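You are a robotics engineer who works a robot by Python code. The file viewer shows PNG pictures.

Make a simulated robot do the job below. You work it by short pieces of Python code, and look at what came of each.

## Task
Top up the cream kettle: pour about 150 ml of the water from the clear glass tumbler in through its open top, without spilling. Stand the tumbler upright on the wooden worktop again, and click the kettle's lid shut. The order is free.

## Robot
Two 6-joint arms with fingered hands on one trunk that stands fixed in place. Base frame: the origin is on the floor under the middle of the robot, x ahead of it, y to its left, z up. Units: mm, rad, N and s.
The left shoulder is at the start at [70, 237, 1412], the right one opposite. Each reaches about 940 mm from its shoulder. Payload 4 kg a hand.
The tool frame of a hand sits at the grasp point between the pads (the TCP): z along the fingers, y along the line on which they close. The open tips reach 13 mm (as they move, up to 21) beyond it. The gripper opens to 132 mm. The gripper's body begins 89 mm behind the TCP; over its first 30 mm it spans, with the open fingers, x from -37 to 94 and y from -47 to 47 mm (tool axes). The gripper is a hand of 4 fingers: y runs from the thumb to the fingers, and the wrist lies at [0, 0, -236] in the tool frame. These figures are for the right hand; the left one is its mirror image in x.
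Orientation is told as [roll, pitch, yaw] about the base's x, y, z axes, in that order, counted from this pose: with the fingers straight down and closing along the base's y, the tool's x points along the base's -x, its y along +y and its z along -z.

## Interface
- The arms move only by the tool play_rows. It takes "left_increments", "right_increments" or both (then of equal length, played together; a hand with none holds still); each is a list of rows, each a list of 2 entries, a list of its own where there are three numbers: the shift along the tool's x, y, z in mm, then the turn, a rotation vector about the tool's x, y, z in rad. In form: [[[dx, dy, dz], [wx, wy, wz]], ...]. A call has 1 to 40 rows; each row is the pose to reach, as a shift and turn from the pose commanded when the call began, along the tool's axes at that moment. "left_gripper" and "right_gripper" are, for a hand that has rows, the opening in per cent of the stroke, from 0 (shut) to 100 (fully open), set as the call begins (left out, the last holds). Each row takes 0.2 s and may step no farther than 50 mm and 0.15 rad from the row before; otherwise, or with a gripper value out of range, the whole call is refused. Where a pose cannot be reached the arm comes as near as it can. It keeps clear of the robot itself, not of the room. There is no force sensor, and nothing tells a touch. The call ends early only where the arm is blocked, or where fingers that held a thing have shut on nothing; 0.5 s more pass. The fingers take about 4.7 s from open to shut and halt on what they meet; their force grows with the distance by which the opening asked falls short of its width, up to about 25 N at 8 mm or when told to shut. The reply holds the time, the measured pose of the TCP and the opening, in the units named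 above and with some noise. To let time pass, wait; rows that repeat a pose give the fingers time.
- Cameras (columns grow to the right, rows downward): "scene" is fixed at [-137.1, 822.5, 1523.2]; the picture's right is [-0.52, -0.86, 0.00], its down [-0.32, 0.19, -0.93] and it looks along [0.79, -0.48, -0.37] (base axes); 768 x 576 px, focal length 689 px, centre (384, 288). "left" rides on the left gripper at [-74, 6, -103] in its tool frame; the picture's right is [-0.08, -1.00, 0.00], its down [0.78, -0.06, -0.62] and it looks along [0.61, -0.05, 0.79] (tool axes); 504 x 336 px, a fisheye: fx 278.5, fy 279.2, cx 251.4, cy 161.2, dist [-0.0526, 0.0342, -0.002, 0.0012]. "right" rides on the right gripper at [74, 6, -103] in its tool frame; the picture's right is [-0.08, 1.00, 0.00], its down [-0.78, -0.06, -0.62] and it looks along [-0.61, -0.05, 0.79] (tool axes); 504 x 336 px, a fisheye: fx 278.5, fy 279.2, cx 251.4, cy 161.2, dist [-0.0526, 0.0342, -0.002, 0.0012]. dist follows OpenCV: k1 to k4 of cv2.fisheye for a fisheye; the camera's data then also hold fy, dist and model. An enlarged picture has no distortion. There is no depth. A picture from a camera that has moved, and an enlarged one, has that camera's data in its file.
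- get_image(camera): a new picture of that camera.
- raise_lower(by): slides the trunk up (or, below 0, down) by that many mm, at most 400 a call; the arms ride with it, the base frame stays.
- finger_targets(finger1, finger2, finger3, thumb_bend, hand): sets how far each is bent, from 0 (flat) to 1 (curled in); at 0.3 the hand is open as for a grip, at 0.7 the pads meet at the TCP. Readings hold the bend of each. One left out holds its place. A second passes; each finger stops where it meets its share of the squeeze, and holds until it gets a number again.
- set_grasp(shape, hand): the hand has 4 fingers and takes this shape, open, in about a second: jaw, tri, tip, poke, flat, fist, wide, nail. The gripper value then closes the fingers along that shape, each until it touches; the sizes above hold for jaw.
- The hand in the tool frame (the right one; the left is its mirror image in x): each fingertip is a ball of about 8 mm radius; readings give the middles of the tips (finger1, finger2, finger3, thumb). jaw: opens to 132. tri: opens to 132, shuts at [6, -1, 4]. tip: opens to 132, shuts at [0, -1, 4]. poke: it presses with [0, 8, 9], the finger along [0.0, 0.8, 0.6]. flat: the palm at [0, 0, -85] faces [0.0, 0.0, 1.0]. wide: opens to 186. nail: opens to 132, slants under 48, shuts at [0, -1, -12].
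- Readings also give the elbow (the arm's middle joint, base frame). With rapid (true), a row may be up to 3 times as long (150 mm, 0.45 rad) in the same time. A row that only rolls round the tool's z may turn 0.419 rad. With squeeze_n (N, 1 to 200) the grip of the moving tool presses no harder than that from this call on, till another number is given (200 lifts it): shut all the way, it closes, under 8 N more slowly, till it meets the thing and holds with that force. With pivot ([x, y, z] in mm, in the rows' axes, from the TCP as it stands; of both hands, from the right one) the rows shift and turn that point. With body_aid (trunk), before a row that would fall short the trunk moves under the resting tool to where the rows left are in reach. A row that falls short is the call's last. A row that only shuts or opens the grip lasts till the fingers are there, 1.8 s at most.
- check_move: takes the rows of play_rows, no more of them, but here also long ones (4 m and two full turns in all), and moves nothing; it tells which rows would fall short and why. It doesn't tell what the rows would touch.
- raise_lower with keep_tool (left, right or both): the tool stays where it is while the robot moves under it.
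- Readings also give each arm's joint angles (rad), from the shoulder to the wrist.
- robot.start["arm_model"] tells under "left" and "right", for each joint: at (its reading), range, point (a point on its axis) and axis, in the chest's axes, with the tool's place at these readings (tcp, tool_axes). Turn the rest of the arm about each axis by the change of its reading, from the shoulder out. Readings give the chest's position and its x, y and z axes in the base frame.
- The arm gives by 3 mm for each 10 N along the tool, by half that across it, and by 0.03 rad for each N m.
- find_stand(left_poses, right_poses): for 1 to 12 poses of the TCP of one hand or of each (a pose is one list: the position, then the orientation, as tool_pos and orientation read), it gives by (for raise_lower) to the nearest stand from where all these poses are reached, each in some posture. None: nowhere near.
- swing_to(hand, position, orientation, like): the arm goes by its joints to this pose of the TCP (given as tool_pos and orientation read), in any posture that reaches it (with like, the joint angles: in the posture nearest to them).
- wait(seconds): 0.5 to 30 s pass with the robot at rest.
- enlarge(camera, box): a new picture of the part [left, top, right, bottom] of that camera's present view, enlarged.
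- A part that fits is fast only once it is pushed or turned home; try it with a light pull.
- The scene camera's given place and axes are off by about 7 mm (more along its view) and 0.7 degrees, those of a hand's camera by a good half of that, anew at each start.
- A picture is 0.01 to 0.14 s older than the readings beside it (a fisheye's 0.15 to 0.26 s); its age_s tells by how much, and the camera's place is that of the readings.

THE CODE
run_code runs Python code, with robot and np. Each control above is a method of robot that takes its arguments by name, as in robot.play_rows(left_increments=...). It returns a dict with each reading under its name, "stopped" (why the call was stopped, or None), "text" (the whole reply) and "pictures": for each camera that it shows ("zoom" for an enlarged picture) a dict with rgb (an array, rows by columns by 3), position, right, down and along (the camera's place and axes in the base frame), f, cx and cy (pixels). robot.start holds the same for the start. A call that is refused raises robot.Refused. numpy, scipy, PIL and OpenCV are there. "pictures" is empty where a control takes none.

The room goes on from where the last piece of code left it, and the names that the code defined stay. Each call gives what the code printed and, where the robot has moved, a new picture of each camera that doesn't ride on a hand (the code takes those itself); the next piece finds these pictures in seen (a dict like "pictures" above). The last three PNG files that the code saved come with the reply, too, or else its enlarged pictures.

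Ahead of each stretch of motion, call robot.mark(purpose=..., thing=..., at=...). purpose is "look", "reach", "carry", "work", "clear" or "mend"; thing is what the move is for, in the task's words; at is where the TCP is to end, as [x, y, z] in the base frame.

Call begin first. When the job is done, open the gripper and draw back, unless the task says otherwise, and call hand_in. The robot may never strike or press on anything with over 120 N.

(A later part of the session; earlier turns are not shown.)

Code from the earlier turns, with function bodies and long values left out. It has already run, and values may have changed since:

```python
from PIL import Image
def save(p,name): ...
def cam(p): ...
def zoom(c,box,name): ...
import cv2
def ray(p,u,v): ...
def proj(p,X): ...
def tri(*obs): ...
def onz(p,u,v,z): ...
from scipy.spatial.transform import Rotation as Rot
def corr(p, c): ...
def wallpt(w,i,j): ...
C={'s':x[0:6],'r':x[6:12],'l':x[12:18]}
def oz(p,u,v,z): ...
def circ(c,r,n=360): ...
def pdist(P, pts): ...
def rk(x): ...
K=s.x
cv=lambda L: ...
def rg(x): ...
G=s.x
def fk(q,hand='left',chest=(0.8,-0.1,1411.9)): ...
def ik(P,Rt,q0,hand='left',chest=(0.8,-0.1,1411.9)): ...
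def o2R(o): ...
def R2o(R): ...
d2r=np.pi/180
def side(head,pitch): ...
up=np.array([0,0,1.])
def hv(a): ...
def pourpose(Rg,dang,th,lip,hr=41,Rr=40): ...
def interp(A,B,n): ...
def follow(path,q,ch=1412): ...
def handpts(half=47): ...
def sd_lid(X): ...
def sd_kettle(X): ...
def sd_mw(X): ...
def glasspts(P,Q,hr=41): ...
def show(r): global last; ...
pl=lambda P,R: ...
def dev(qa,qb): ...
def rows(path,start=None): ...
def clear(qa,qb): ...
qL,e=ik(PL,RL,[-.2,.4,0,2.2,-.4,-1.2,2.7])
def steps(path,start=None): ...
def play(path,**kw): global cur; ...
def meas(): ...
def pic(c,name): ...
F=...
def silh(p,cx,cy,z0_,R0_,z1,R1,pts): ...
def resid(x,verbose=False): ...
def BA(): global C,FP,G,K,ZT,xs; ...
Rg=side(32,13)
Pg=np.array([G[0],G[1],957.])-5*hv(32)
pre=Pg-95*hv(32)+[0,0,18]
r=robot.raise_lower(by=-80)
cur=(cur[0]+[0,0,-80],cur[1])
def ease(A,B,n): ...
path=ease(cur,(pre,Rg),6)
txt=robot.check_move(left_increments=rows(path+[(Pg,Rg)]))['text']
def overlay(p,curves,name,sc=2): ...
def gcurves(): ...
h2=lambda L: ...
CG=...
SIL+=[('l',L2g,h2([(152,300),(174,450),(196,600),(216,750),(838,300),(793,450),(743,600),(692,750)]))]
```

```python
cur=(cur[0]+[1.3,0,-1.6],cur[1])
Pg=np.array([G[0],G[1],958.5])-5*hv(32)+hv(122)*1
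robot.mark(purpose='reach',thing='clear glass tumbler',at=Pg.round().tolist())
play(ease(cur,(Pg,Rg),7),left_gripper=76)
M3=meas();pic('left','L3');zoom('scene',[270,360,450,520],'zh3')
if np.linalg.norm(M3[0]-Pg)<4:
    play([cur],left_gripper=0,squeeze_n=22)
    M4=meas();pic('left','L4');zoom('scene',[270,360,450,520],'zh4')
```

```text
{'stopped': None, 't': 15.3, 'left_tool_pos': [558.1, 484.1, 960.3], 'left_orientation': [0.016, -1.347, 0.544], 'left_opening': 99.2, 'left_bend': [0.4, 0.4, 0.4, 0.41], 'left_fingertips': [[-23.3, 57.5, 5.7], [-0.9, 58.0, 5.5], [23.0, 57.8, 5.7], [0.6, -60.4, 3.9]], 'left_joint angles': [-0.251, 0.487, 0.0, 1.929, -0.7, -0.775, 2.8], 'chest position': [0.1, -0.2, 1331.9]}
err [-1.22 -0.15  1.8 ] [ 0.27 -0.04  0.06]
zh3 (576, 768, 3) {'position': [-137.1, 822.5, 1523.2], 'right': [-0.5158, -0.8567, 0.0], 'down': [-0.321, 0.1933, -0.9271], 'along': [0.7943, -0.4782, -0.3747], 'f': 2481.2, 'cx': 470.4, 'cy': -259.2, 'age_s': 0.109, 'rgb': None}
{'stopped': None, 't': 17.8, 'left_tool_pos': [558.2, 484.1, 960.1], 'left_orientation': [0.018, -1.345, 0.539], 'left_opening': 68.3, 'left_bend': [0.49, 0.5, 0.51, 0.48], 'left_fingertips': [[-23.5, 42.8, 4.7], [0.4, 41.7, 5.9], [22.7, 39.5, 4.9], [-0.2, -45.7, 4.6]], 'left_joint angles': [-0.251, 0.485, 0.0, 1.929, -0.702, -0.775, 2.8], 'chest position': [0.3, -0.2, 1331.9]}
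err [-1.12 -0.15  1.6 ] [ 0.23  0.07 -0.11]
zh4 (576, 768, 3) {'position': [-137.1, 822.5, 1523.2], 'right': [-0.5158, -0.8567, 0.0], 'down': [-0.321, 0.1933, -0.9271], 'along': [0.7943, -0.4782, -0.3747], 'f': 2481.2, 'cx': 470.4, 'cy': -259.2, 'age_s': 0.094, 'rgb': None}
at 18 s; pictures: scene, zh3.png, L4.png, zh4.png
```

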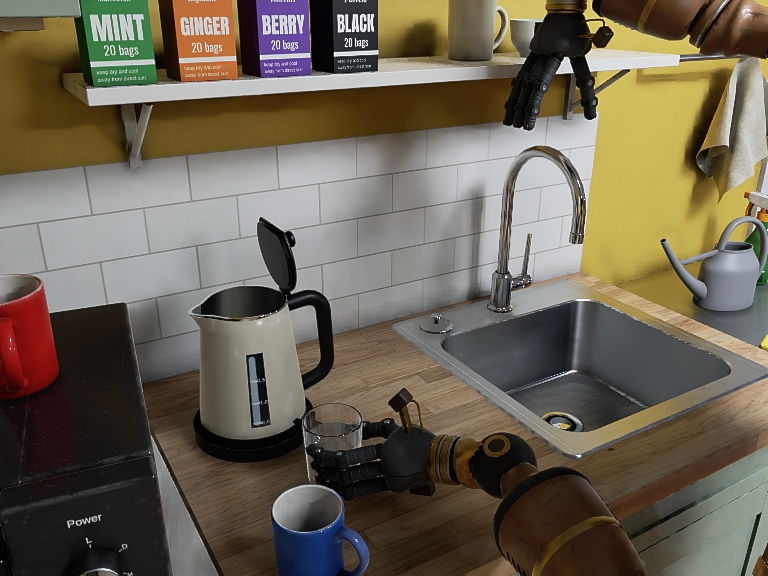

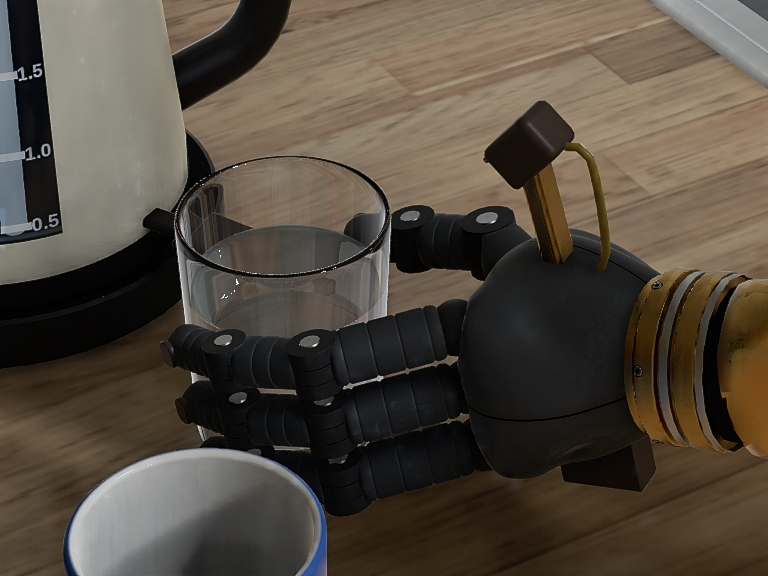

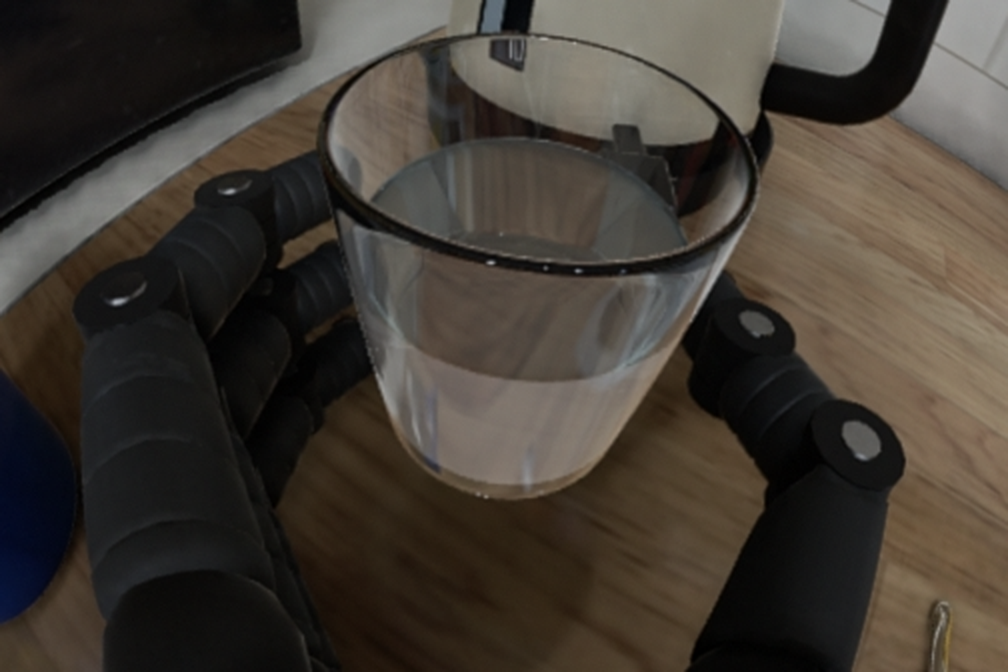

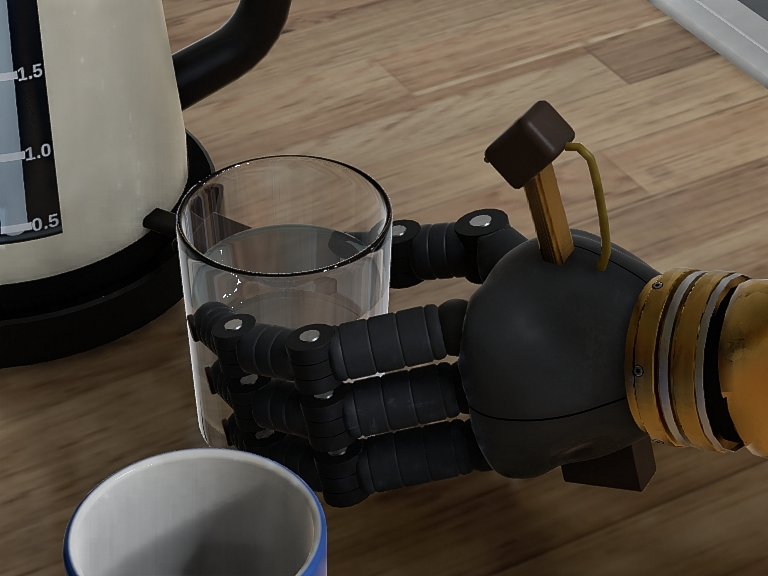

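```python
cur=(M4[0].copy(),cur[1]);Pgrip=cur[0].copy()
gc=np.array([G[0],G[1],G[2]])+hv(-58)*0.8   # rim centre as gripped
rim_t=Rg.T@(gc-Pgrip);ax_t=Rg.T@up;print(rim_t,ax_t)
Hin=G[2]-G[7];Hout=G[2]-ZT;wall=2.1
Rtop=G[3]-wall;Rflo=G[4]+(G[3]-G[4])*(G[7]-ZT)/Hout-wall
def vol_level(h): r=Rflo+(Rtop-Rflo)*h/Hin;return np.pi*h*(r*r+r*Rflo+Rflo**2)/3/1000
def cap(th,head=0):
    h=(np.arange(800)+.5)/800*Hin;r=Rflo+(Rtop-Rflo)*h/Hin;t=th*d2r
    x0=Rtop-((Hin-h)*np.cos(t)+head)/np.sin(t);c=np.clip(x0/r,-1,1)
    return (r*r*(np.arccos(c)-c*np.sqrt(1-c*c))).sum()*Hin/800/1000
V0=vol_level(G[6]-G[7]);print(Hin,Rtop,Rflo,'V0',V0,[(t,round(cap(t),1)) for t in(35,38,40,42,45,50,55,60,65,70,71,72,73,74,75,78)])
def handpts2():
    L=[]
    for xx,s in((-23,1),(0,1),(23,1),(0,-1)):
        for y,z,r in((44,5,10),(52,-4,11),(58,-13,13),(62,-27,12),(62,-42,14),(48,-65,13),(32,-88,14)): L.append((xx,s*y-1.5,z,r))
    for xx in(-22,0,22):
        for y in(-32,0,32):
            for z in(-104,-123): L.append((xx,y,z,15))
    for xx,z in((-76,-104),(-84,-114)):
        for y in(-2,14): L.append((xx,y,z,14))
    L+=[(-65,6,-132,5),(0,0,-160,35),(0,0,-190,35),(0,0,-236,42)]
    return np.array(L,float)
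H=handpts2()
def sd_lid(X):
    r=np.hypot(X[:,0]-727.5,X[:,2]-1186)-60;t=np.abs(X[:,1]-(474+(X[:,2]-1125)*.12))-12
    return np.hypot(np.maximum(np.maximum(r,X[:,2]-1231),0),np.maximum(t,0))
def sd_kettle(X):
    rr=60+np.clip(1121-X[:,2],0,200)*0.13
    a=np.hypot(np.maximum(np.hypot(X[:,0]-K[0],X[:,1]-K[1])-rr,0),np.maximum(X[:,2]-1122.5,0))
    b=np.min([np.hypot(np.maximum(np.hypot(X[:,0]-729,X[:,1]-y)-r,0),np.maximum(np.abs(X[:,2]-1107)-15.5,0)) for y,r in((606,12),(590,22))],0)
    return np.minimum(a,b)
def pourpose(R2,dang,th,lip):
    d=hv(dang);Q=Rot.from_rotvec(np.cross(up,d)*th*d2r).as_matrix()
    return np.array(lip)-Q@(d*G[3]+R2@rim_t),Q@R2
GP=np.concatenate([circ([0,0,-h],G[3]-h*.05,36) for h in np.linspace(0,Hout,16)])@Rg+rim_t
def clr(P,R):
    X=P+H[:,:3]@R.T;Y=P+GP@R.T
    return np.array([min((f(X)-H[:,3]).min(),f(Y).min()) for f in(sd_lid,sd_kettle,sd_mw)])
for hd,da in((0,-90),(10,-80),(0,-75),(10,-65),(0,-60),(20,-60),(10,-50),(-10,-70)):
    R2=side(hd,13);out=[];path=[]
    for th in(0,20,38,45,55,65,73):
        for z in range(1135,1260,2):
            A=pourpose(R2,da,th,np.r_[K[:2],z]-hv(da)*14);c=clr(*A)
            if c[1]>=12:break
        out.append((z-1120,c[0],c[2]));path.append(A)
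    out=np.array(out);o=follow(path,[.3,.8,0,1.5,0,-.6,2.3],1332)
    print(hd,da,'heights',out[:,0],'lid',out[:,1].min().round(),'mw',out[:,2].min().round(),'q',o[0,4:8],o[2,4:8],o[-1,4:8])
```

```text
[-41.26  -2.26  -3.34] [-0.97  0.   -0.22]
79.0139923913597 37.617462142644854 33.63931672698311 V0 194.8581545636596 [(35, np.float64(204.3)), (38, np.float64(192.1)), (40, np.float64(183.6)), (42, np.float64(174.5)), (45, np.float64(160.1)), (50, np.float64(133.1)), (55, np.float64(105.8)), (60, np.float64(81.0)), (65, np.float64(58.9)), (70, np.float64(39.8)), (71, np.float64(36.4)), (72, np.float64(33.0)), (73, np.float64(29.8)), (74, np.float64(26.7)), (75, np.float64(23.7)), (78, np.float64(15.5))]
0 -90 heights [105.  99.  83.  75.  65.  63.  59.] lid 20.0 mw 21.0 q [ 1.14 -0.51  1.41  0.  ] [ 0.76 -0.48  1.1   0.  ] [ 0.38 -0.42  0.83  0.  ]
10 -80 heights [105.  99.  83.  75.  65.  63.  59.] lid 12.0 mw 28.0 q [ 0.61 -0.57  1.95  0.  ] [ 0.31 -0.63  1.53  0.  ] [ 0.01 -0.63  1.11  0.  ]
0 -75 heights [105.  99.  83.  73.  59.  55.  49.] lid 19.0 mw 27.0 q [ 1.14 -0.46  1.49  0.  ] [ 0.72 -0.73  1.22  0.  ] [ 0.31 -0.92  0.83  0.  ]
10 -65 heights [105.  99.  81.  65.  59.  55.  49.] lid 8.0 mw 35.0 q [ 0.57 -0.55  2.07  0.  ] [ 0.4  -0.89  1.49  0.  ] [ 0.06 -1.1   0.93  0.  ]
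0 -60 heights [105.  99.  77.  63.  51.  45.  39.] lid 16.0 mw 35.0 q [ 1.1  -0.4   1.61  0.  ] [ 0.73 -0.98  1.27  0.  ] [ 0.2  -1.37  0.76  0.  ]
20 -60 heights [105.  99.  77.  65.  61.  57.  53.] lid 1.0 mw 40.0 q [ 0.24 -0.76  2.29  0.  ] [ 0.11 -1.    1.63  0.  ] [-0.17 -1.12  1.02  0.  ]
10 -50 heights [105.  99.  75.  61.  51.  45.  39.] lid 3.0 mw 49.0 q [ 0.5  -0.54  2.21  0.  ] [ 0.47 -1.14  1.48  0.  ] [-0.03 -1.5   0.83  0.  ]
-10 -70 heights [105.  99.  83.  71.  53.  45.  39.] lid 23.0 mw 25.0 q [ 1.69 -0.54  0.93  0.  ] [ 1.01 -0.92  0.94  0.  ] [ 0.43 -1.23  0.63  0.  ]
at 18 s; pictures: none, as the robot has not moved
```

```python
HD,DA=-3,-68;R2=side(HD,13)
lipz=lambda th:1120+np.interp(th,[0,20,38,45,55,65,73],[110,103,85,72,59,52,46])
lipxy=K[:2]-hv(DA)[:2]*15
PP=lambda th:pourpose(R2,DA,th,np.r_[lipxy,lipz(th)])
robot.mark(purpose='carry',thing='clear glass tumbler',at=PP(28)[0].round().tolist())
play(ease(cur,(cur[0]+[0,0,70],Rg),6));M5=meas();pic('left','L5')
a=np.abs(L5['rgb'].astype(int)-L4['rgb'].astype(int)).astype('uint8')
Image.fromarray(cv2.resize(((L5['rgb'].astype(int)+L4['rgb'].astype(int))//2).astype('uint8'),None,fx=2,fy=2)).save('blend.png')
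```

```text
{'stopped': None, 't': 20.0, 'left_tool_pos': [558.2, 482.1, 1029.5], 'left_orientation': [0.015, -1.344, 0.542], 'left_opening': 68.3, 'left_bend': [0.49, 0.5, 0.51, 0.48], 'left_fingertips': [[-23.5, 42.8, 4.7], [0.4, 41.7, 5.9], [22.7, 39.5, 4.9], [-0.2, -45.1, 3.6]], 'left_joint angles': [-0.234, 0.618, 0.0, 2.098, -0.52, -0.953, 2.712], 'chest position': [0.6, 0.4, 1331.3]}
err [ 0.  -2.  -0.6] [ 0.17  0.1  -0.11]
at 20 s; pictures: scene, L5.png, blend.png
```

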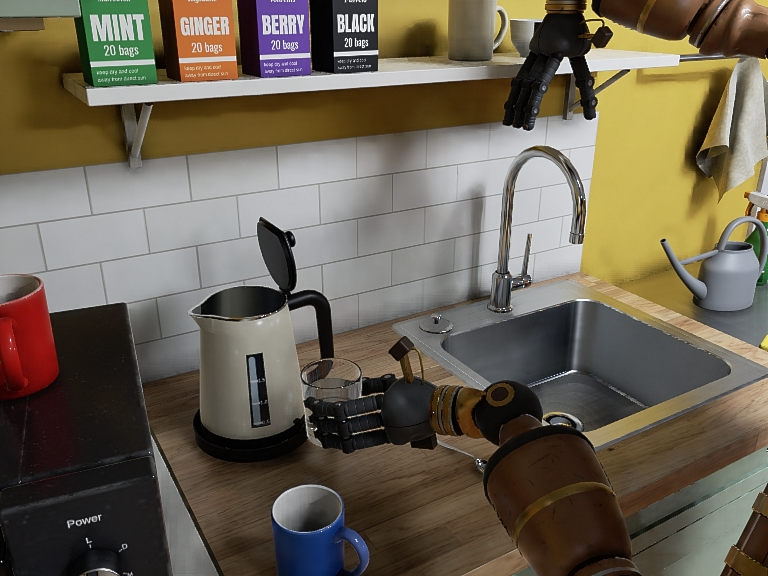

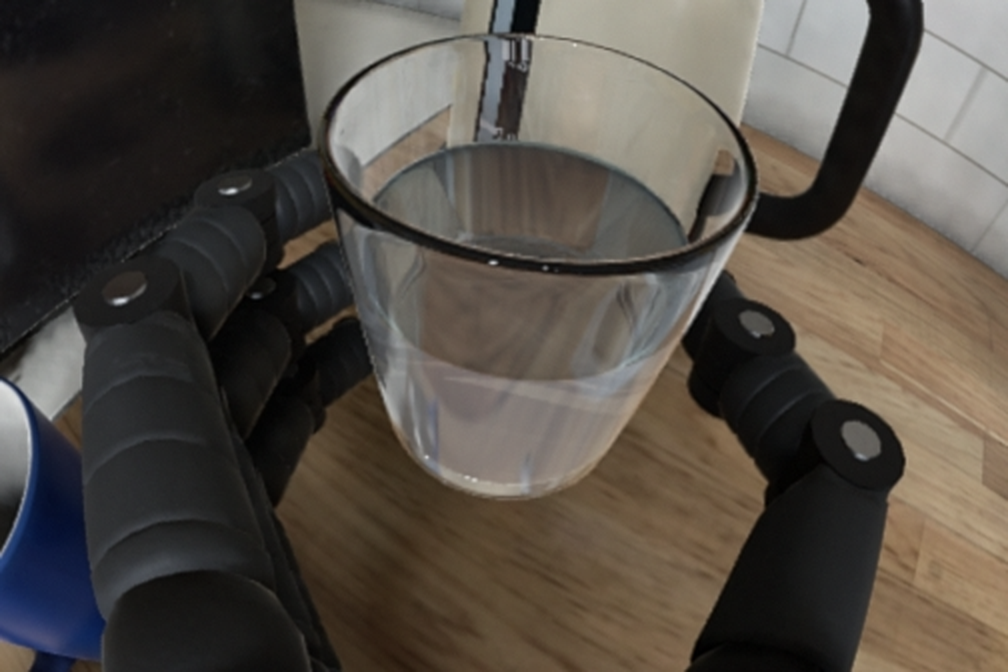

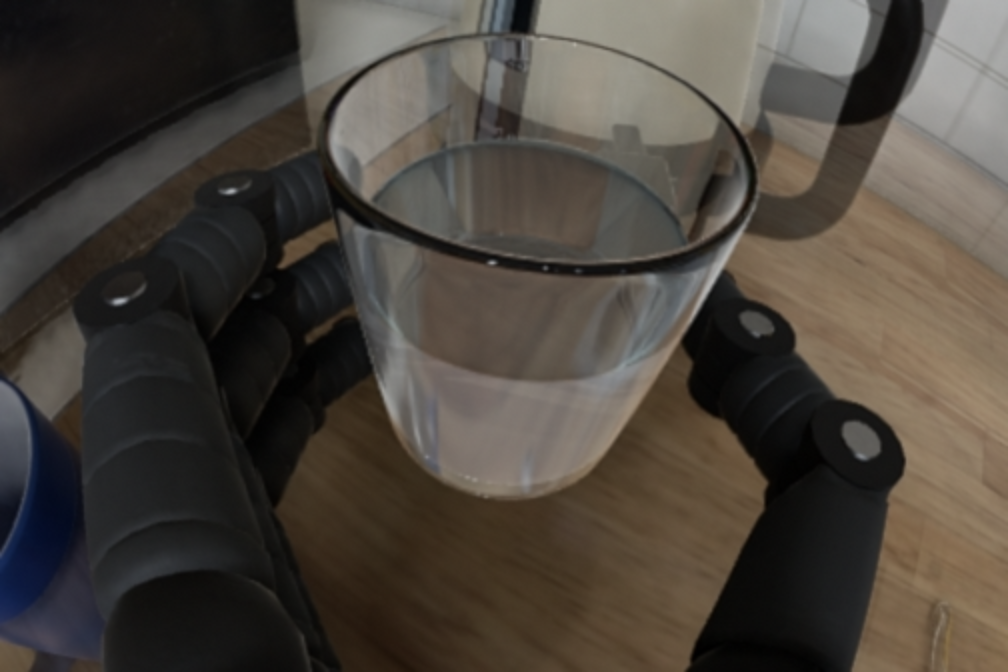

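```python
def bez(Ps,t):
    Ps=[np.array(p,float) for p in Ps]
    while len(Ps)>1: Ps=[a*(1-t)+b*t for a,b in zip(Ps,Ps[1:])]
    return Ps[0]
ss=lambda t:(lambda u:u*u*(3-2*u))(np.clip(t,0,1))
E=PP(24)
def carry(t,P0,E,th_end):
    P=bez([P0,P0+[5,15,150],E[0]+[-110,-25,18],E[0]],t)
    hd=32+(HD-32)*ss((t+.05)/1.0);th=th_end*ss((t-.55)/.45)
    return P,Rot.from_rotvec(np.cross(up,hv(DA))*th*d2r).as_matrix()@side(hd,13)
ts=(1-np.cos(np.linspace(0,np.pi,23)[1:]))/2
path=[carry(t,cur[0],E,24) for t in ts];print(steps(path))
o=follow(path,last['left_joint angles'],1332)
for A,b in zip(path,o):print(A[0].round(),clr(*A).round(),b[:8])
print(robot.check_move(left_increments=rows(path+[PP(t) for t in(30,38,45,55,65,73)]))['text'])
```

```text
(np.float64(19.7176899307262), 0.09281187168606164)
[ 558.  484. 1032.] [107.  59. 177.] [-0.24  0.64  0.    2.1  -0.51 -0.95  2.73  0.  ]
[ 559.  485. 1039.] [102.  59. 176.] [-0.24  0.66  0.    2.11 -0.49 -0.97  2.73  0.  ]
[ 559.  487. 1050.] [ 95.  60. 175.] [-0.24  0.7   0.    2.13 -0.46 -0.99  2.74  0.  ]
[ 560.  489. 1064.] [ 86.  60. 172.] [-0.24  0.77  0.    2.16 -0.41 -1.01  2.76  0.  ]
[ 561.  492. 1080.] [ 77.  60. 167.] [-0.25  0.86  0.    2.18 -0.36 -1.04  2.8   0.  ]
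[ 563.  497. 1098.] [ 68.  60. 161.] [-0.27  1.    0.    2.2  -0.3  -1.05  2.89  0.  ]
[ 566.  503. 1116.] [ 60.  58. 153.] [-0.29  1.15  0.    2.21 -0.24 -1.04  3.    2.9 ]
[ 569.  510. 1134.] [ 55.  55. 144.] [-0.27  1.22  0.    2.2  -0.18 -1.04  3.   12.85]
[ 574.  519. 1151.] [ 51.  52. 132.] [-0.24  1.28  0.    2.18 -0.12 -1.    3.   23.14]
[ 581.  529. 1166.] [ 49.  46. 120.] [-0.22  1.35  0.    2.14 -0.06 -0.94  3.   32.78]
[ 589.  539. 1178.] [ 46.  39. 109.] [-0.2   1.41  0.    2.09  0.   -0.85  3.   40.61]
[ 598.  549. 1188.] [45. 34. 96.] [-0.19  1.46  0.    2.02  0.05 -0.72  3.   45.26]
[ 609.  559. 1195.] [44. 31. 82.] [-0.21  1.53  0.    1.93  0.08 -0.56  3.   44.43]
[ 621.  569. 1200.] [40. 29. 69.] [-0.2   1.57  0.    1.85  0.2  -0.41  2.86 38.72]
[ 635.  577. 1203.] [37. 27. 59.] [-0.16  1.57  0.    1.78  0.53 -0.33  2.44 28.19]
[ 648.  584. 1204.] [34. 25. 51.] [-0.13  1.57  0.    1.74  0.78 -0.31  2.12 15.05]
[ 661.  590. 1204.] [32. 22. 45.] [-0.12  1.57  0.    1.71  0.89 -0.3   1.95  1.62]
[ 673.  594. 1203.] [33. 20. 40.] [-0.35  1.83  0.    1.67  0.22 -0.15  2.83  0.  ]
[ 683.  598. 1202.] [34. 19. 37.] [-0.4   1.9   0.    1.64  0.09 -0.13  3.    5.75]
[ 691.  600. 1201.] [34. 17. 34.] [-0.42  1.94  0.    1.62  0.12 -0.12  3.   11.86]
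[ 696.  601. 1200.] [34. 17. 32.] [-0.44  1.96  0.    1.61  0.15 -0.11  3.   15.71]
[ 698.  601. 1200.] [34. 16. 31.] [-0.45  1.97  0.    1.61  0.16 -0.11  3.   17.02]
left hand would fall short: row 8, 9, 10, 11, 12, 13, 14, 15, 16, 17, 18, 19 (row 8: joint 6 at its end (1 is at the shoulder); short by 21.0 mm and 0.052 rad; another posture of the arm reaches the last pose; with body_aid the robot looks for a place from which the rows are in reach)
left fingertips at the last pose, as now bent (base frame): [[730.0, 597.0, 1235.0], [716.0, 615.0, 1229.0], [703.0, 633.0, 1223.0], [690.0, 580.0, 1155.0]]
at 20 s; pictures: scene
```

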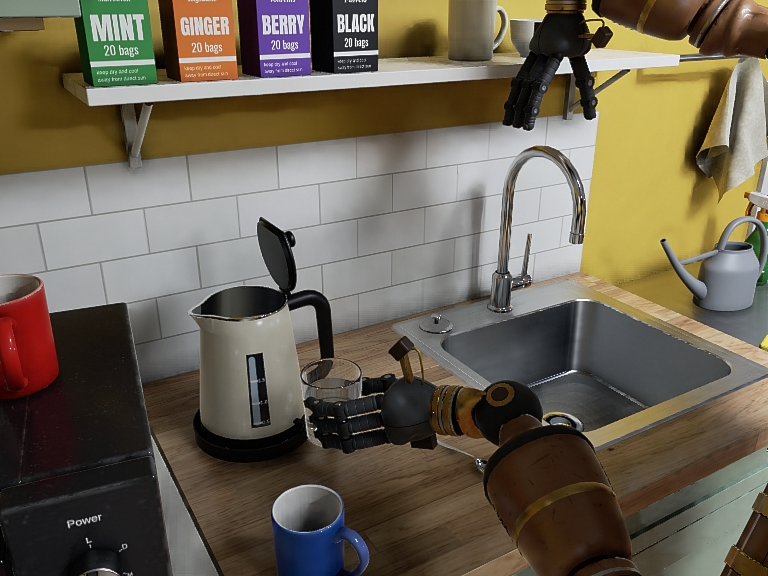

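```python
def carry(t,P0,E,th_end,prm):
    c1x,c1y,c2x,c2y,t0,t1=prm
    P=bez([P0,P0+[c1x,c1y,150],E[0]+[c2x,c2y,18],E[0]],t)
    u=np.clip((t-t0)/(1-t0),0,1)
    hd=32+(HD-32)*(u*u*(2-u));th=th_end*ss((t-t1)/(1-t1))
    return P,Rot.from_rotvec(np.cross(up,hv(DA))*th*d2r).as_matrix()@side(hd,13)
print(follow([PP(t) for t in(0,10,24,30,38,45,55,69)],[.3,.8,0,1.5,0,-.6,2.3],1332))
for prm in ([10,0,-100,-30,.4,.5],[15,0,-90,-40,.5,.5],[15,0,-100,-30,.55,.55],[20,0,-80,-40,.4,.5]):
    pth=[carry(t,cur[0],E,24,prm) for t in np.linspace(0,1,17)[1:]]
    o=follow(pth,last['left_joint angles'],1332)
    print(prm,np.min([clr(*A) for A in pth],0).round(),'q2max',o[:,1].max().round(2),'q7max',o[:,6].max().round(2),'q6',o[:,5].max().round(2),'err',o[:,7].max().round(1),'dq',np.abs(np.diff(o[:,:7],axis=0)).max().round(2))
```

```text
[[   0.23    1.11    0.      1.52    1.33   -0.45    1.35    0.    136.84  558.18 1185.52  472.39  601.52 1242.2 ]
 [   0.26    1.13    0.      1.54    1.19   -0.55    1.34    0.    140.51  560.21 1191.84  473.99  597.56 1263.11]
 [   0.32    1.11    0.      1.57    1.01   -0.71    1.27    0.    150.66  557.82 1191.77  478.84  585.56 1287.77]
 [   0.35    1.09    0.      1.59    0.93   -0.78    1.22    0.    156.43  554.74 1188.23  481.78  578.27 1294.4 ]
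 [   0.39    1.06    0.      1.6     0.83   -0.87    1.15    0.    165.65  549.   1181.62  486.45  566.71 1301.84]
 [   0.41    1.02    0.      1.62    0.73   -0.94    1.09    0.    173.28  541.99 1172.52  491.17  555.04 1300.81]
 [   0.44    0.96    0.      1.64    0.59   -1.04    0.98    0.    186.86  529.71 1159.39  498.77  536.23 1302.05]
 [   0.5     0.86    0.      1.67    0.38   -1.16    0.79    0.    209.63  507.68 1141.23  510.71  506.66 1305.64]]
[10, 0, -100, -30, 0.4, 0.5] [21. 16. 31.] q2max 1.97 q7max 3.0 q6 -0.11 err 17.0 dq 0.2
[15, 0, -90, -40, 0.5, 0.5] [11. 16. 31.] q2max 1.34 q7max 2.73 q6 -0.62 err 0.0 dq 0.43
[15, 0, -100, -30, 0.55, 0.55] [15. 16. 31.] q2max 1.36 q7max 2.78 q6 -0.61 err 0.0 dq 0.49
[20, 0, -80, -40, 0.4, 0.5] [10. 16. 31.] q2max 1.39 q7max 2.77 q6 -0.6 err 0.0 dq 0.41
at 20 s; pictures: none, as the robot has not moved
```

```python
from scipy.optimize import minimize
# lateral limit of the wrist as a function of its distance from the shoulder
tab=[]
for q4 in np.linspace(1.2,2.5,27):
    w=np.array([fk([0,q2,0,q4,0,0,0],chest=(0,0,0))[2][5] for q2 in np.linspace(1.0,2.4,57)]);tab.append((np.linalg.norm(w[0]-[69.6,236.5,.3]),w[:,1].max()))
tab=np.array(tab)[::-1]
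def latm(A,ch):
    w=A[0]-236.4*A[1][:,2];return np.interp(np.linalg.norm(w-[70,236.5,ch]),tab[:,0],tab[:,1])-w[1]
def carry(t,P0,E,th_end,prm):
    P=bez([P0,P0+[prm[0],prm[1],(1190-P0[2])*.95],E[0]+[prm[2],prm[3],prm[4]],E[0]],t)
    hd=bez([[32],[prm[5]],[prm[6]],[HD]],t)[0];th=th_end*ss((t-.55)/.45)
    return P,Rot.from_rotvec(np.cross(up,hv(DA))*th*d2r).as_matrix()@side(hd,13)
best={}
for ch in(1332,1412):
    P0=cur[0]+[0,0,ch-1332]
    def cost(prm):
        pth=[carry(t,P0,E,24,prm) for t in np.linspace(0,1,15)]
        c=np.array([clr(*A) for A in pth]);m=np.array([latm(A,ch) for A in pth])
        W=np.array([np.r_[A[0],A[0]-236*A[1][:,2]] for A in pth])
        return (np.maximum([26,20,28]-c,0)**2).sum()+(np.maximum(22-m,0)**2).sum()*2+(np.diff(W,axis=0)**2).sum()*.03
    s=minimize(cost,[10,10,-90,-20,18,35,30],method='Powell',options={'maxfev':900});best[ch]=s.x
    pth=[carry(t,P0,E,24,s.x) for t in np.linspace(0,1,13)[1:]];o=follow(pth,last['left_joint angles'],ch);print(ch,s.x,s.fun)
    for A,b in zip(pth,o):print(A[0].round(),clr(*A).round(),round(latm(A,ch)),b[:8])
```

```text
1332 [ 19.97  74.57 -49.62  20.04  12.72  39.23  40.02] 469.1204029274674
[ 564.  502. 1066.] [ 83.  53. 160.] 66 [-0.2   0.74  0.    2.13 -0.42 -1.05  2.74  0.  ]
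[ 572.  520. 1096.] [ 65.  47. 142.] 51 [-0.15  0.85  0.    2.13 -0.33 -1.12  2.77  0.  ]
[ 581.  537. 1122.] [ 55.  40. 125.] 40 [-0.11  0.94  0.    2.12 -0.25 -1.15  2.79  0.  ]
[ 592.  552. 1144.] [ 45.  33. 108.] 33 [-0.06  1.01  0.    2.1  -0.17 -1.15  2.79  0.  ]
[ 604.  566. 1162.] [33. 26. 93.] 28 [-0.02  1.07  0.    2.06 -0.1  -1.12  2.79  0.  ]
[ 617.  578. 1177.] [28. 20. 80.] 25 [ 0.01  1.11  0.    2.02 -0.03 -1.07  2.78  0.  ]
[ 630.  588. 1187.] [26. 20. 67.] 22 [ 0.03  1.15  0.    1.97  0.03 -0.99  2.75  0.  ]
[ 644.  596. 1195.] [26. 23. 56.] 22 [ 0.06  1.17  0.    1.91  0.09 -0.89  2.64  0.  ]
[ 658.  602. 1200.] [27. 24. 44.] 23 [ 0.09  1.18  0.    1.85  0.18 -0.79  2.44  0.  ]
[ 671.  605. 1202.] [29. 22. 37.] 25 [ 0.13  1.18  0.    1.78  0.35 -0.7   2.15  0.  ]
[ 685.  605. 1202.] [32. 20. 34.] 29 [ 0.21  1.16  0.    1.69  0.64 -0.66  1.74  0.  ]
[ 698.  601. 1200.] [34. 16. 31.] 41 [ 0.32  1.11  0.    1.57  1.01 -0.71  1.27  0.  ]
1412 [ 35.68  60.28 -63.45   9.39  12.79  27.83  25.66] 302.81877985719825
[ 567.  499. 1128.] [ 56.  59. 161.] 71 [-0.22  0.73  0.    2.09 -0.44 -0.97  2.76  0.  ]
[ 577.  514. 1144.] [ 48.  49. 144.] 56 [-0.21  0.84  0.    2.08 -0.36 -0.96  2.8   0.  ]
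[ 586.  529. 1158.] [ 44.  40. 127.] 45 [-0.2   0.93  0.    2.06 -0.3  -0.94  2.85  0.  ]
[ 596.  543. 1170.] [ 40.  31. 111.] 35 [-0.19  1.02  0.    2.03 -0.24 -0.9   2.89  0.  ]
[ 607.  557. 1180.] [33. 24. 98.] 29 [-0.19  1.09  0.    1.99 -0.19 -0.85  2.91  0.  ]
[ 617.  569. 1188.] [28. 22. 83.] 24 [-0.18  1.14  0.    1.94 -0.15 -0.77  2.93  0.  ]
[ 629.  580. 1194.] [26. 24. 70.] 22 [-0.16  1.18  0.    1.89 -0.1  -0.68  2.9   0.  ]
[ 641.  589. 1199.] [26. 26. 57.] 24 [-0.12  1.18  0.    1.83 -0.02 -0.6   2.75  0.  ]
[ 654.  595. 1202.] [29. 25. 46.] 28 [-0.06  1.15  0.    1.77  0.12 -0.53  2.48  0.  ]
[ 668.  600. 1203.] [31. 23. 39.] 35 [ 0.02  1.12  0.    1.7   0.35 -0.5   2.09  0.  ]
[ 682.  602. 1202.] [34. 20. 35.] 45 [ 0.11  1.08  0.    1.62  0.66 -0.51  1.64  0.  ]
[ 698.  601. 1200.] [34. 16. 31.] 60 [ 0.22  1.02  0.    1.52  0.97 -0.58  1.21  0.  ]
at 20 s; pictures: none, as the robot has not moved
```

```python
P0c=cur[0].copy();prm=best[1332]
ts=(1-np.cos(np.linspace(0,np.pi,25)[1:]))/2
path=[carry(t,P0c,E,24,prm) for t in ts];print(steps(path))
txt=robot.check_move(left_increments=rows(path+[PP(t) for t in(30,38,45,55,65,73)]))['text'];print(txt)
if txt.startswith('every'):
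    robot.mark(purpose='carry',thing='clear glass tumbler',at=E[0].round().tolist())
    play(path);M6=meas();pic('left','L6');zoom('scene',[110,170,350,350],'zh6');zoom('right',[400,0,504,170],'zr6')
```

```text
(np.float64(20.733971576921103), 0.1045022674572281)
every row is in reach
left fingertips at the last pose, as now bent (base frame): [[730.0, 597.0, 1235.0], [716.0, 615.0, 1229.0], [703.0, 633.0, 1223.0], [690.0, 580.0, 1155.0]]
{'stopped': None, 't': 25.1, 'left_tool_pos': [698.5, 601.4, 1199.5], 'left_orientation': [0.779, -1.018, -0.785], 'left_opening': 68.3, 'left_bend': [0.49, 0.5, 0.51, 0.48], 'left_fingertips': [[-22.8, 41.7, 5.2], [0.4, 41.7, 5.9], [22.7, 39.5, 4.9], [0.2, -45.8, 4.5]], 'left_joint angles': [0.328, 1.11, 0.0, 1.569, 1.011, -0.714, 1.264], 'chest position': [0.7, 0.5, 1331.3]}
err [ 0.89  0.05 -0.11] [0.02 0.04 0.12]
zh6 (576, 768, 3) {'position': [-137.1, 822.5, 1523.2], 'right': [-0.5158, -0.8567, 0.0], 'down': [-0.321, 0.1933, -0.9271], 'along': [0.7943, -0.4782, -0.3747], 'f': 2205.5, 'cx': 876.8, 'cy': 377.6, 'age_s': 0.097, 'rgb': None}
zr6 (504, 504, 3) {'position': [591.8, 44.9, 1451.8], 'right': [0.0779, 0.997, -0.0003], 'down': [0.7855, -0.0612, 0.6159], 'along': [0.614, -0.0482, -0.7878], 'f': 466.8, 'cx': -267.3, 'cy': 482.3, 'age_s': 0.212, 'rgb': None}
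at 26 s; pictures: scene, L6.png, zh6.png, zr6.png
```

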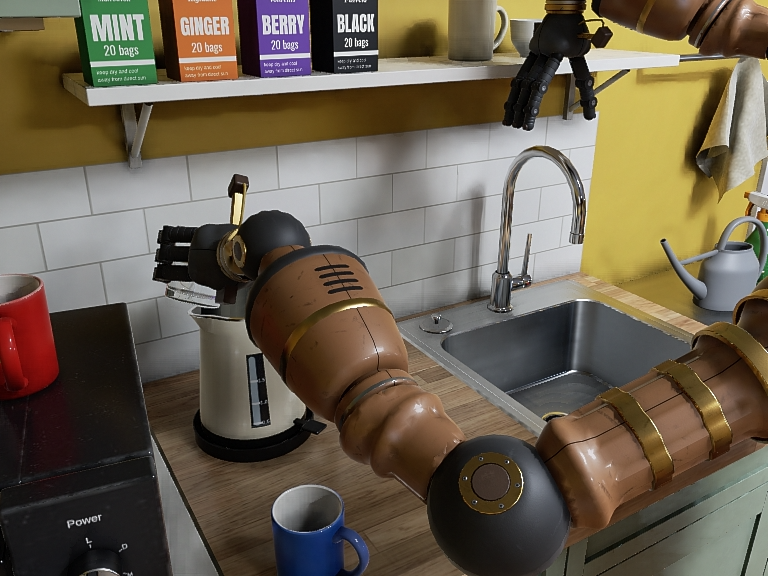

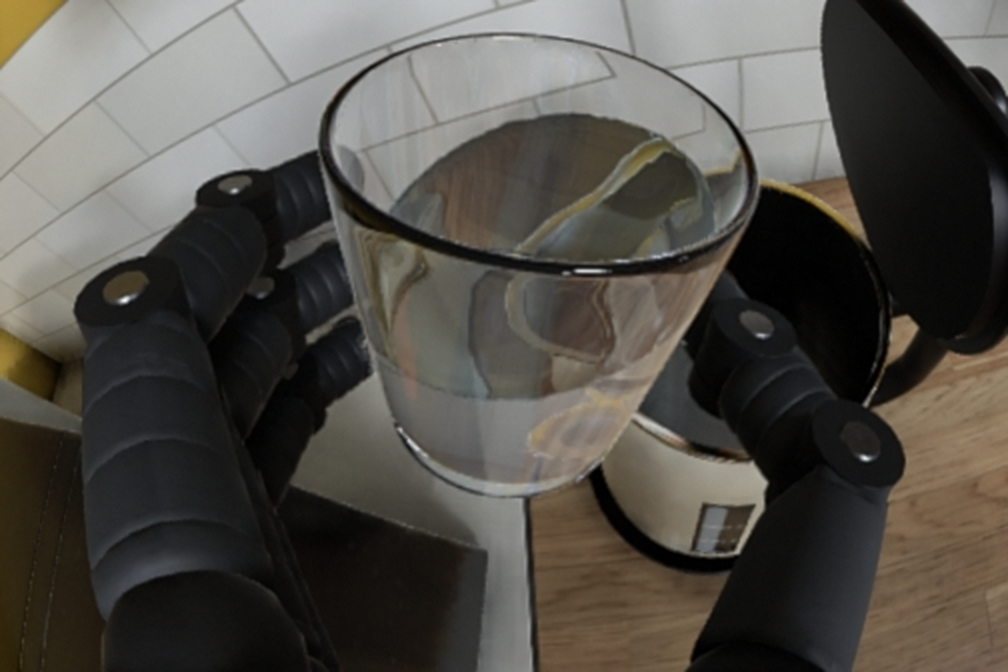

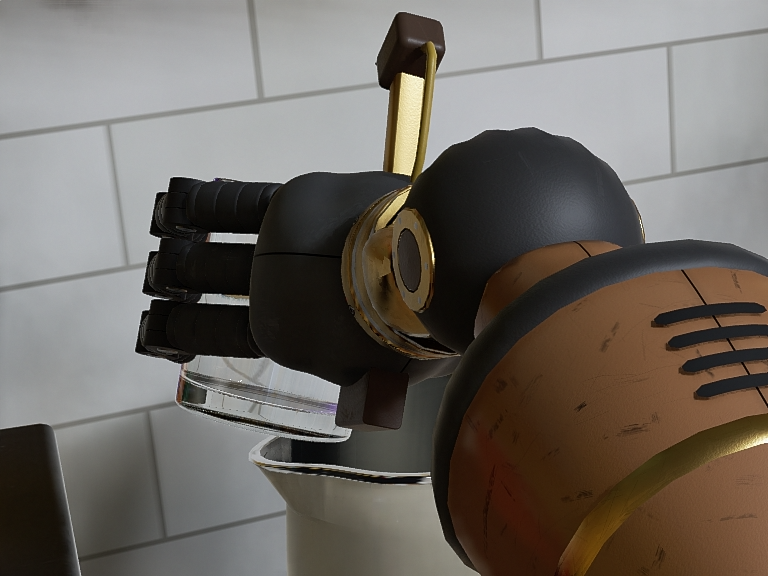

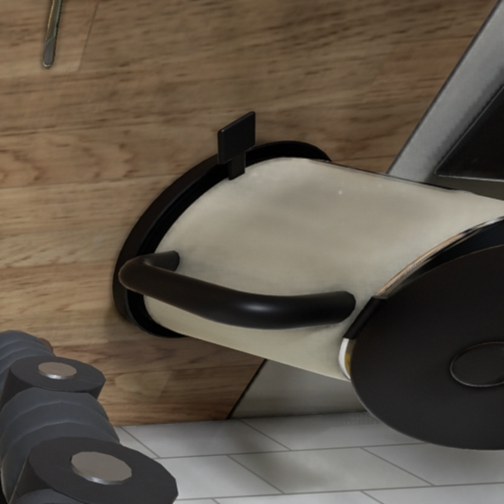

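```python
from scipy.optimize import brentq
def gframe(M):
    c=M[0]+M[1]@rim_t;a=M[1]@ax_t;th=np.arccos(np.clip(a[2],-1,1))/d2r
    d=np.array([a[0],a[1],0]);d/=np.linalg.norm(d);e2=np.cross(up,d);e1=np.cross(e2,a)
    return c,a,e1,e2,th
def gcirc(M,h,r,n=60):
    c,a,e1,e2,th=gframe(M);t=np.linspace(0,2*np.pi,n)[:,None];return c-a*h+r*(np.cos(t)*e1+np.sin(t)*e2)
def wline(M,V,n=80,dr=0):
    c,a,e1,e2,th=gframe(M);hd=brentq(lambda h:cap(th,h)-V,-120,80);zs=(c+e1*Rtop)[2]+hd;out=[]
    for t in np.linspace(0,2*np.pi,n):
        u=np.cos(t)*e1+np.sin(t)*e2;A=c+u*Rtop;B=c-a*Hin+u*Rflo;s=(zs-A[2])/(B[2]-A[2])
        if 0<=s<=1: out.append(A+(B-A)*s+u*dr)
    return np.array(out)
def ovl(p,M,V,name):
    c,a,e1,e2,th=gframe(M);lip=c+e1*G[3];print('tilt',round(th,2),'lip',lip)
    overlay(corr(p,C['l']),[(gcirc(M,0,G[3]),(255,0,0)),(gcirc(M,Hout,G[4]),(255,0,0)),(wline(M,V),(0,255,0)),(circ(K[:3],K[3],60),(0,255,255)),(np.linspace(lip,[lip[0],lip[1],K[2]],20),(255,255,0))],name)
zoom('left',[140,0,460,280],'L6z');ovl(L6z,M6,V0,'ov')
```

```text
L6z (504, 504, 3) {'position': [631.6, 573.7, 1302.5], 'right': [-0.0519, -0.9522, -0.3008], 'down': [-0.8659, 0.193, -0.4614], 'along': [0.4975, 0.2366, -0.8346], 'f': 307.5, 'cx': 152.0, 'cy': 295.5, 'age_s': 0.18, 'rgb': None}
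tilt 24.03 lip [ 724.25  550.17 1218.85]
at 26 s; pictures: L6z.png, ov.png
```

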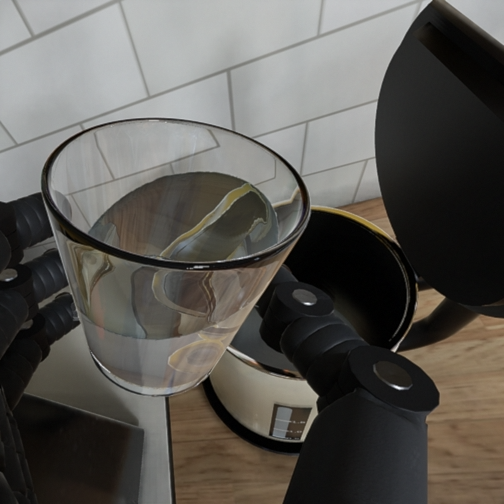

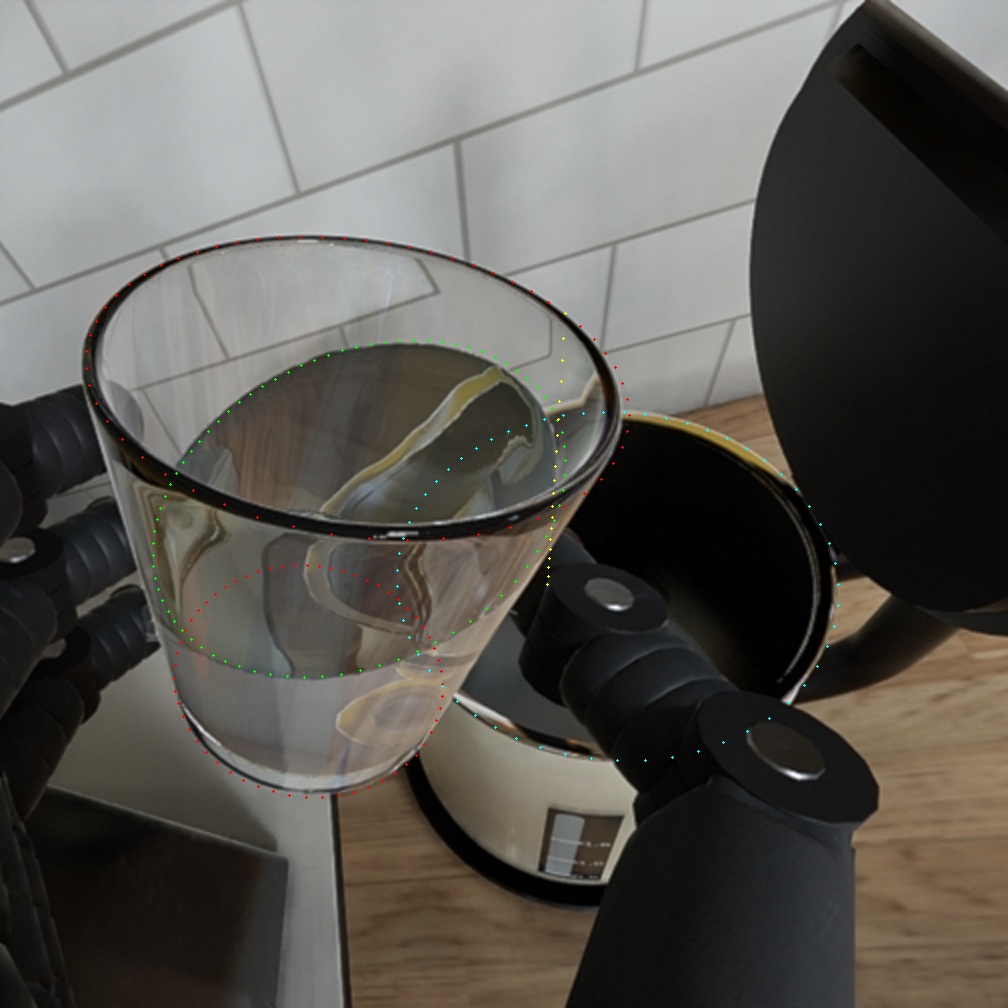

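```python
ths=[25.5,28.5,32,35]+list(np.linspace(37,67.3,25))+[68]
path=[PP(t) for t in ths];print(steps(path),np.min([clr(*A) for A in path],0))
robot.mark(purpose='work',thing='pour water into the cream kettle',at=path[-1][0].round().tolist())
play(path);M7=meas();pic('left','L7');zoom('left',[140,0,460,280],'L7z');ovl(L7z,M7,V0-150,'ov')
```

```text
(np.float64(1.0219520776179825), 0.061086523819801605) [31.24 15.04 31.93]
{'stopped': None, 't': 32.1, 'left_tool_pos': [698.5, 599.5, 1195.5], 'left_orientation': [1.064, -0.277, -0.972], 'left_opening': 68.2, 'left_bend': [0.49, 0.5, 0.51, 0.48], 'left_fingertips': [[-22.8, 41.7, 5.2], [0.2, 40.1, 5.3], [22.7, 39.5, 4.9], [0.2, -45.8, 4.5]], 'left_joint angles': [0.499, 0.86, 0.0, 1.665, 0.391, -1.159, 0.805], 'chest position': [0.5, 0.4, 1331.3]}
err [-0.08  0.53  0.  ] [0.15 0.13 0.05]
L7z (504, 504, 3) {'position': [659.0, 504.6, 1268.2], 'right': [-0.2212, -0.531, -0.818], 'down': [-0.9339, 0.3572, 0.0206], 'along': [0.2812, 0.7684, -0.5748], 'f': 307.5, 'cx': 152.0, 'cy': 295.5, 'age_s': 0.173, 'rgb': None}
tilt 68.19 lip [ 723.15  550.7  1169.57]
at 32 s; pictures: scene, L7.png, L7z.png, ov.png
```

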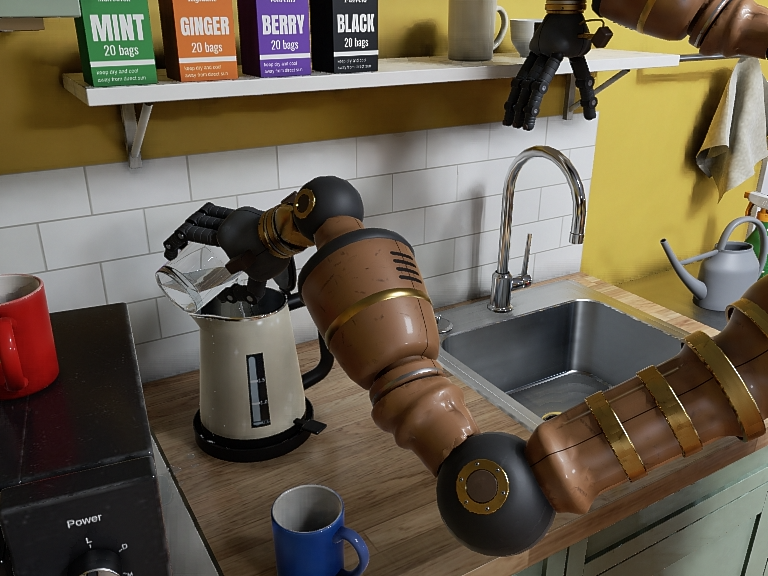

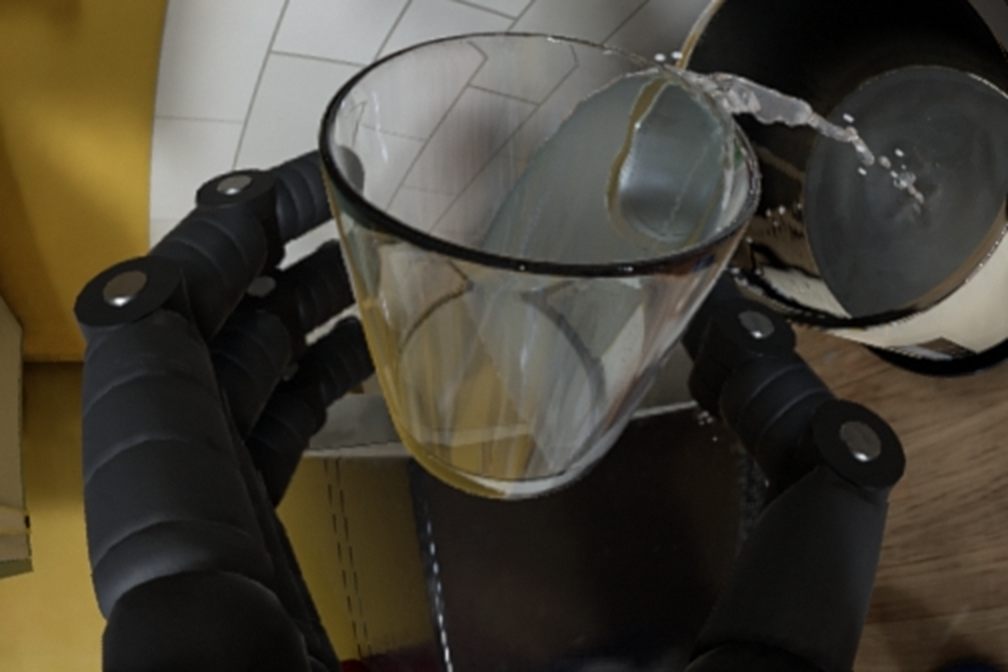

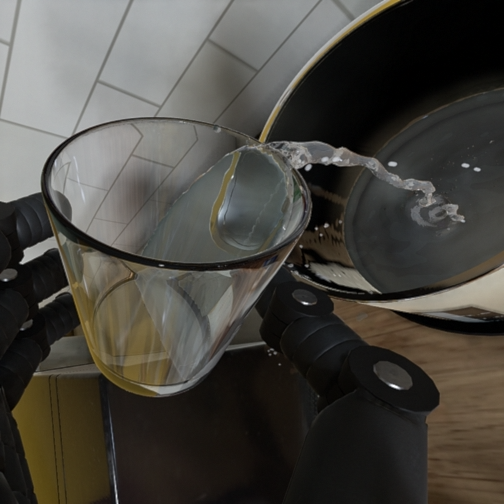

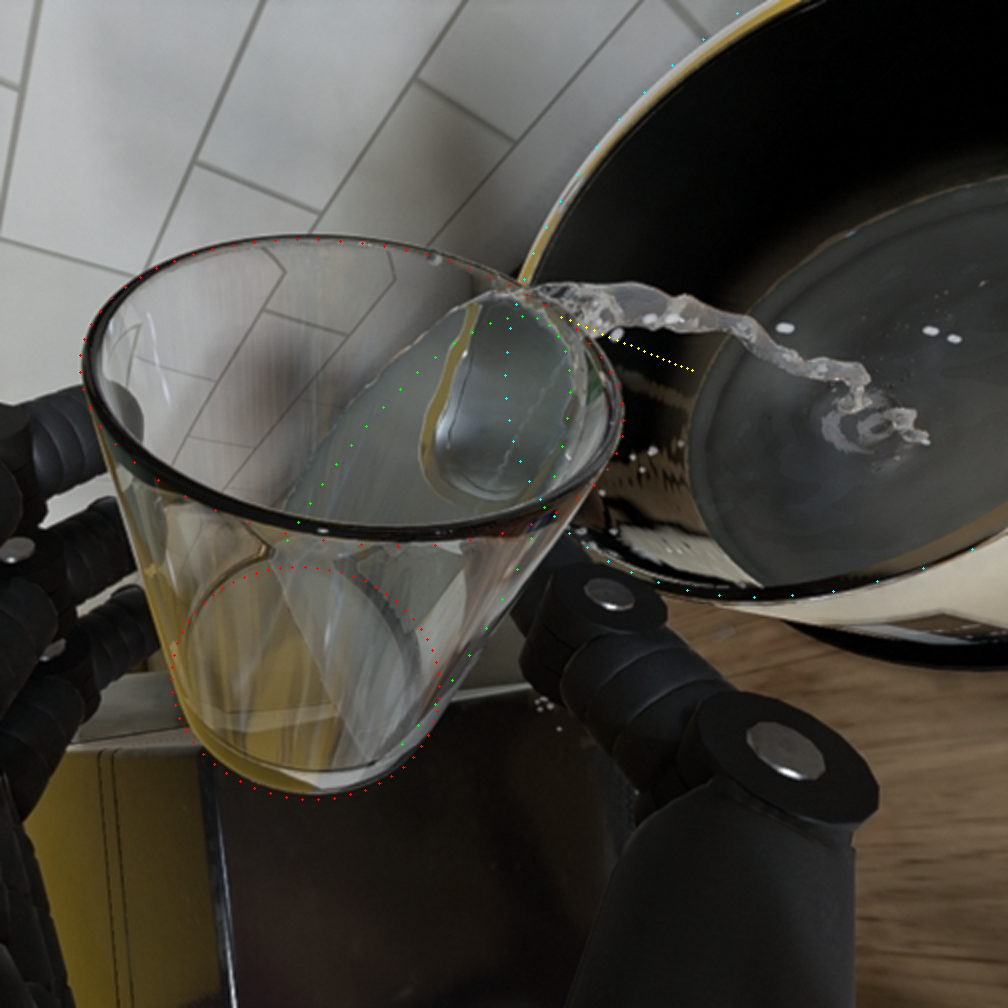

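```python
r=robot.wait(seconds=1.5);show(r);M8=meas();zoom('scene',[140,220,300,340],'zh8');zoom('left',[150,10,400,260],'L8z');ovl(L8z,M8,V0-150,'ov')
```

```text
{'stopped': None, 't': 36.3, 'left_tool_pos': [698.3, 599.7, 1195.7], 'left_orientation': [1.064, -0.279, -0.972], 'left_opening': 68.2, 'left_bend': [0.49, 0.5, 0.51, 0.48], 'left_fingertips': [[-22.8, 41.7, 5.2], [0.2, 40.1, 5.3], [22.7, 39.5, 4.9], [0.2, -45.8, 4.5]], 'left_joint angles': [0.497, 0.862, 0.0, 1.665, 0.393, -1.159, 0.805], 'chest position': [0.6, 0.3, 1331.3]}
zh8 (576, 768, 3) {'position': [-137.1, 822.5, 1523.2], 'right': [-0.5158, -0.8567, 0.0], 'down': [-0.321, 0.1933, -0.9271], 'along': [0.7943, -0.4782, -0.3747], 'f': 3308.3, 'cx': 1171.2, 'cy': 326.4, 'age_s': 0.11, 'rgb': None}
L8z (504, 504, 3) {'position': [658.7, 504.9, 1268.3], 'right': [-0.2209, -0.5311, -0.818], 'down': [-0.9339, 0.3572, 0.0202], 'along': [0.2814, 0.7683, -0.5748], 'f': 448.2, 'cx': 195.4, 'cy': 314.0, 'age_s': 0.169, 'rgb': None}
tilt 68.08 lip [ 722.96  550.85 1169.87]
at 37 s; pictures: scene, zh8.png, L8z.png, ov.png
```

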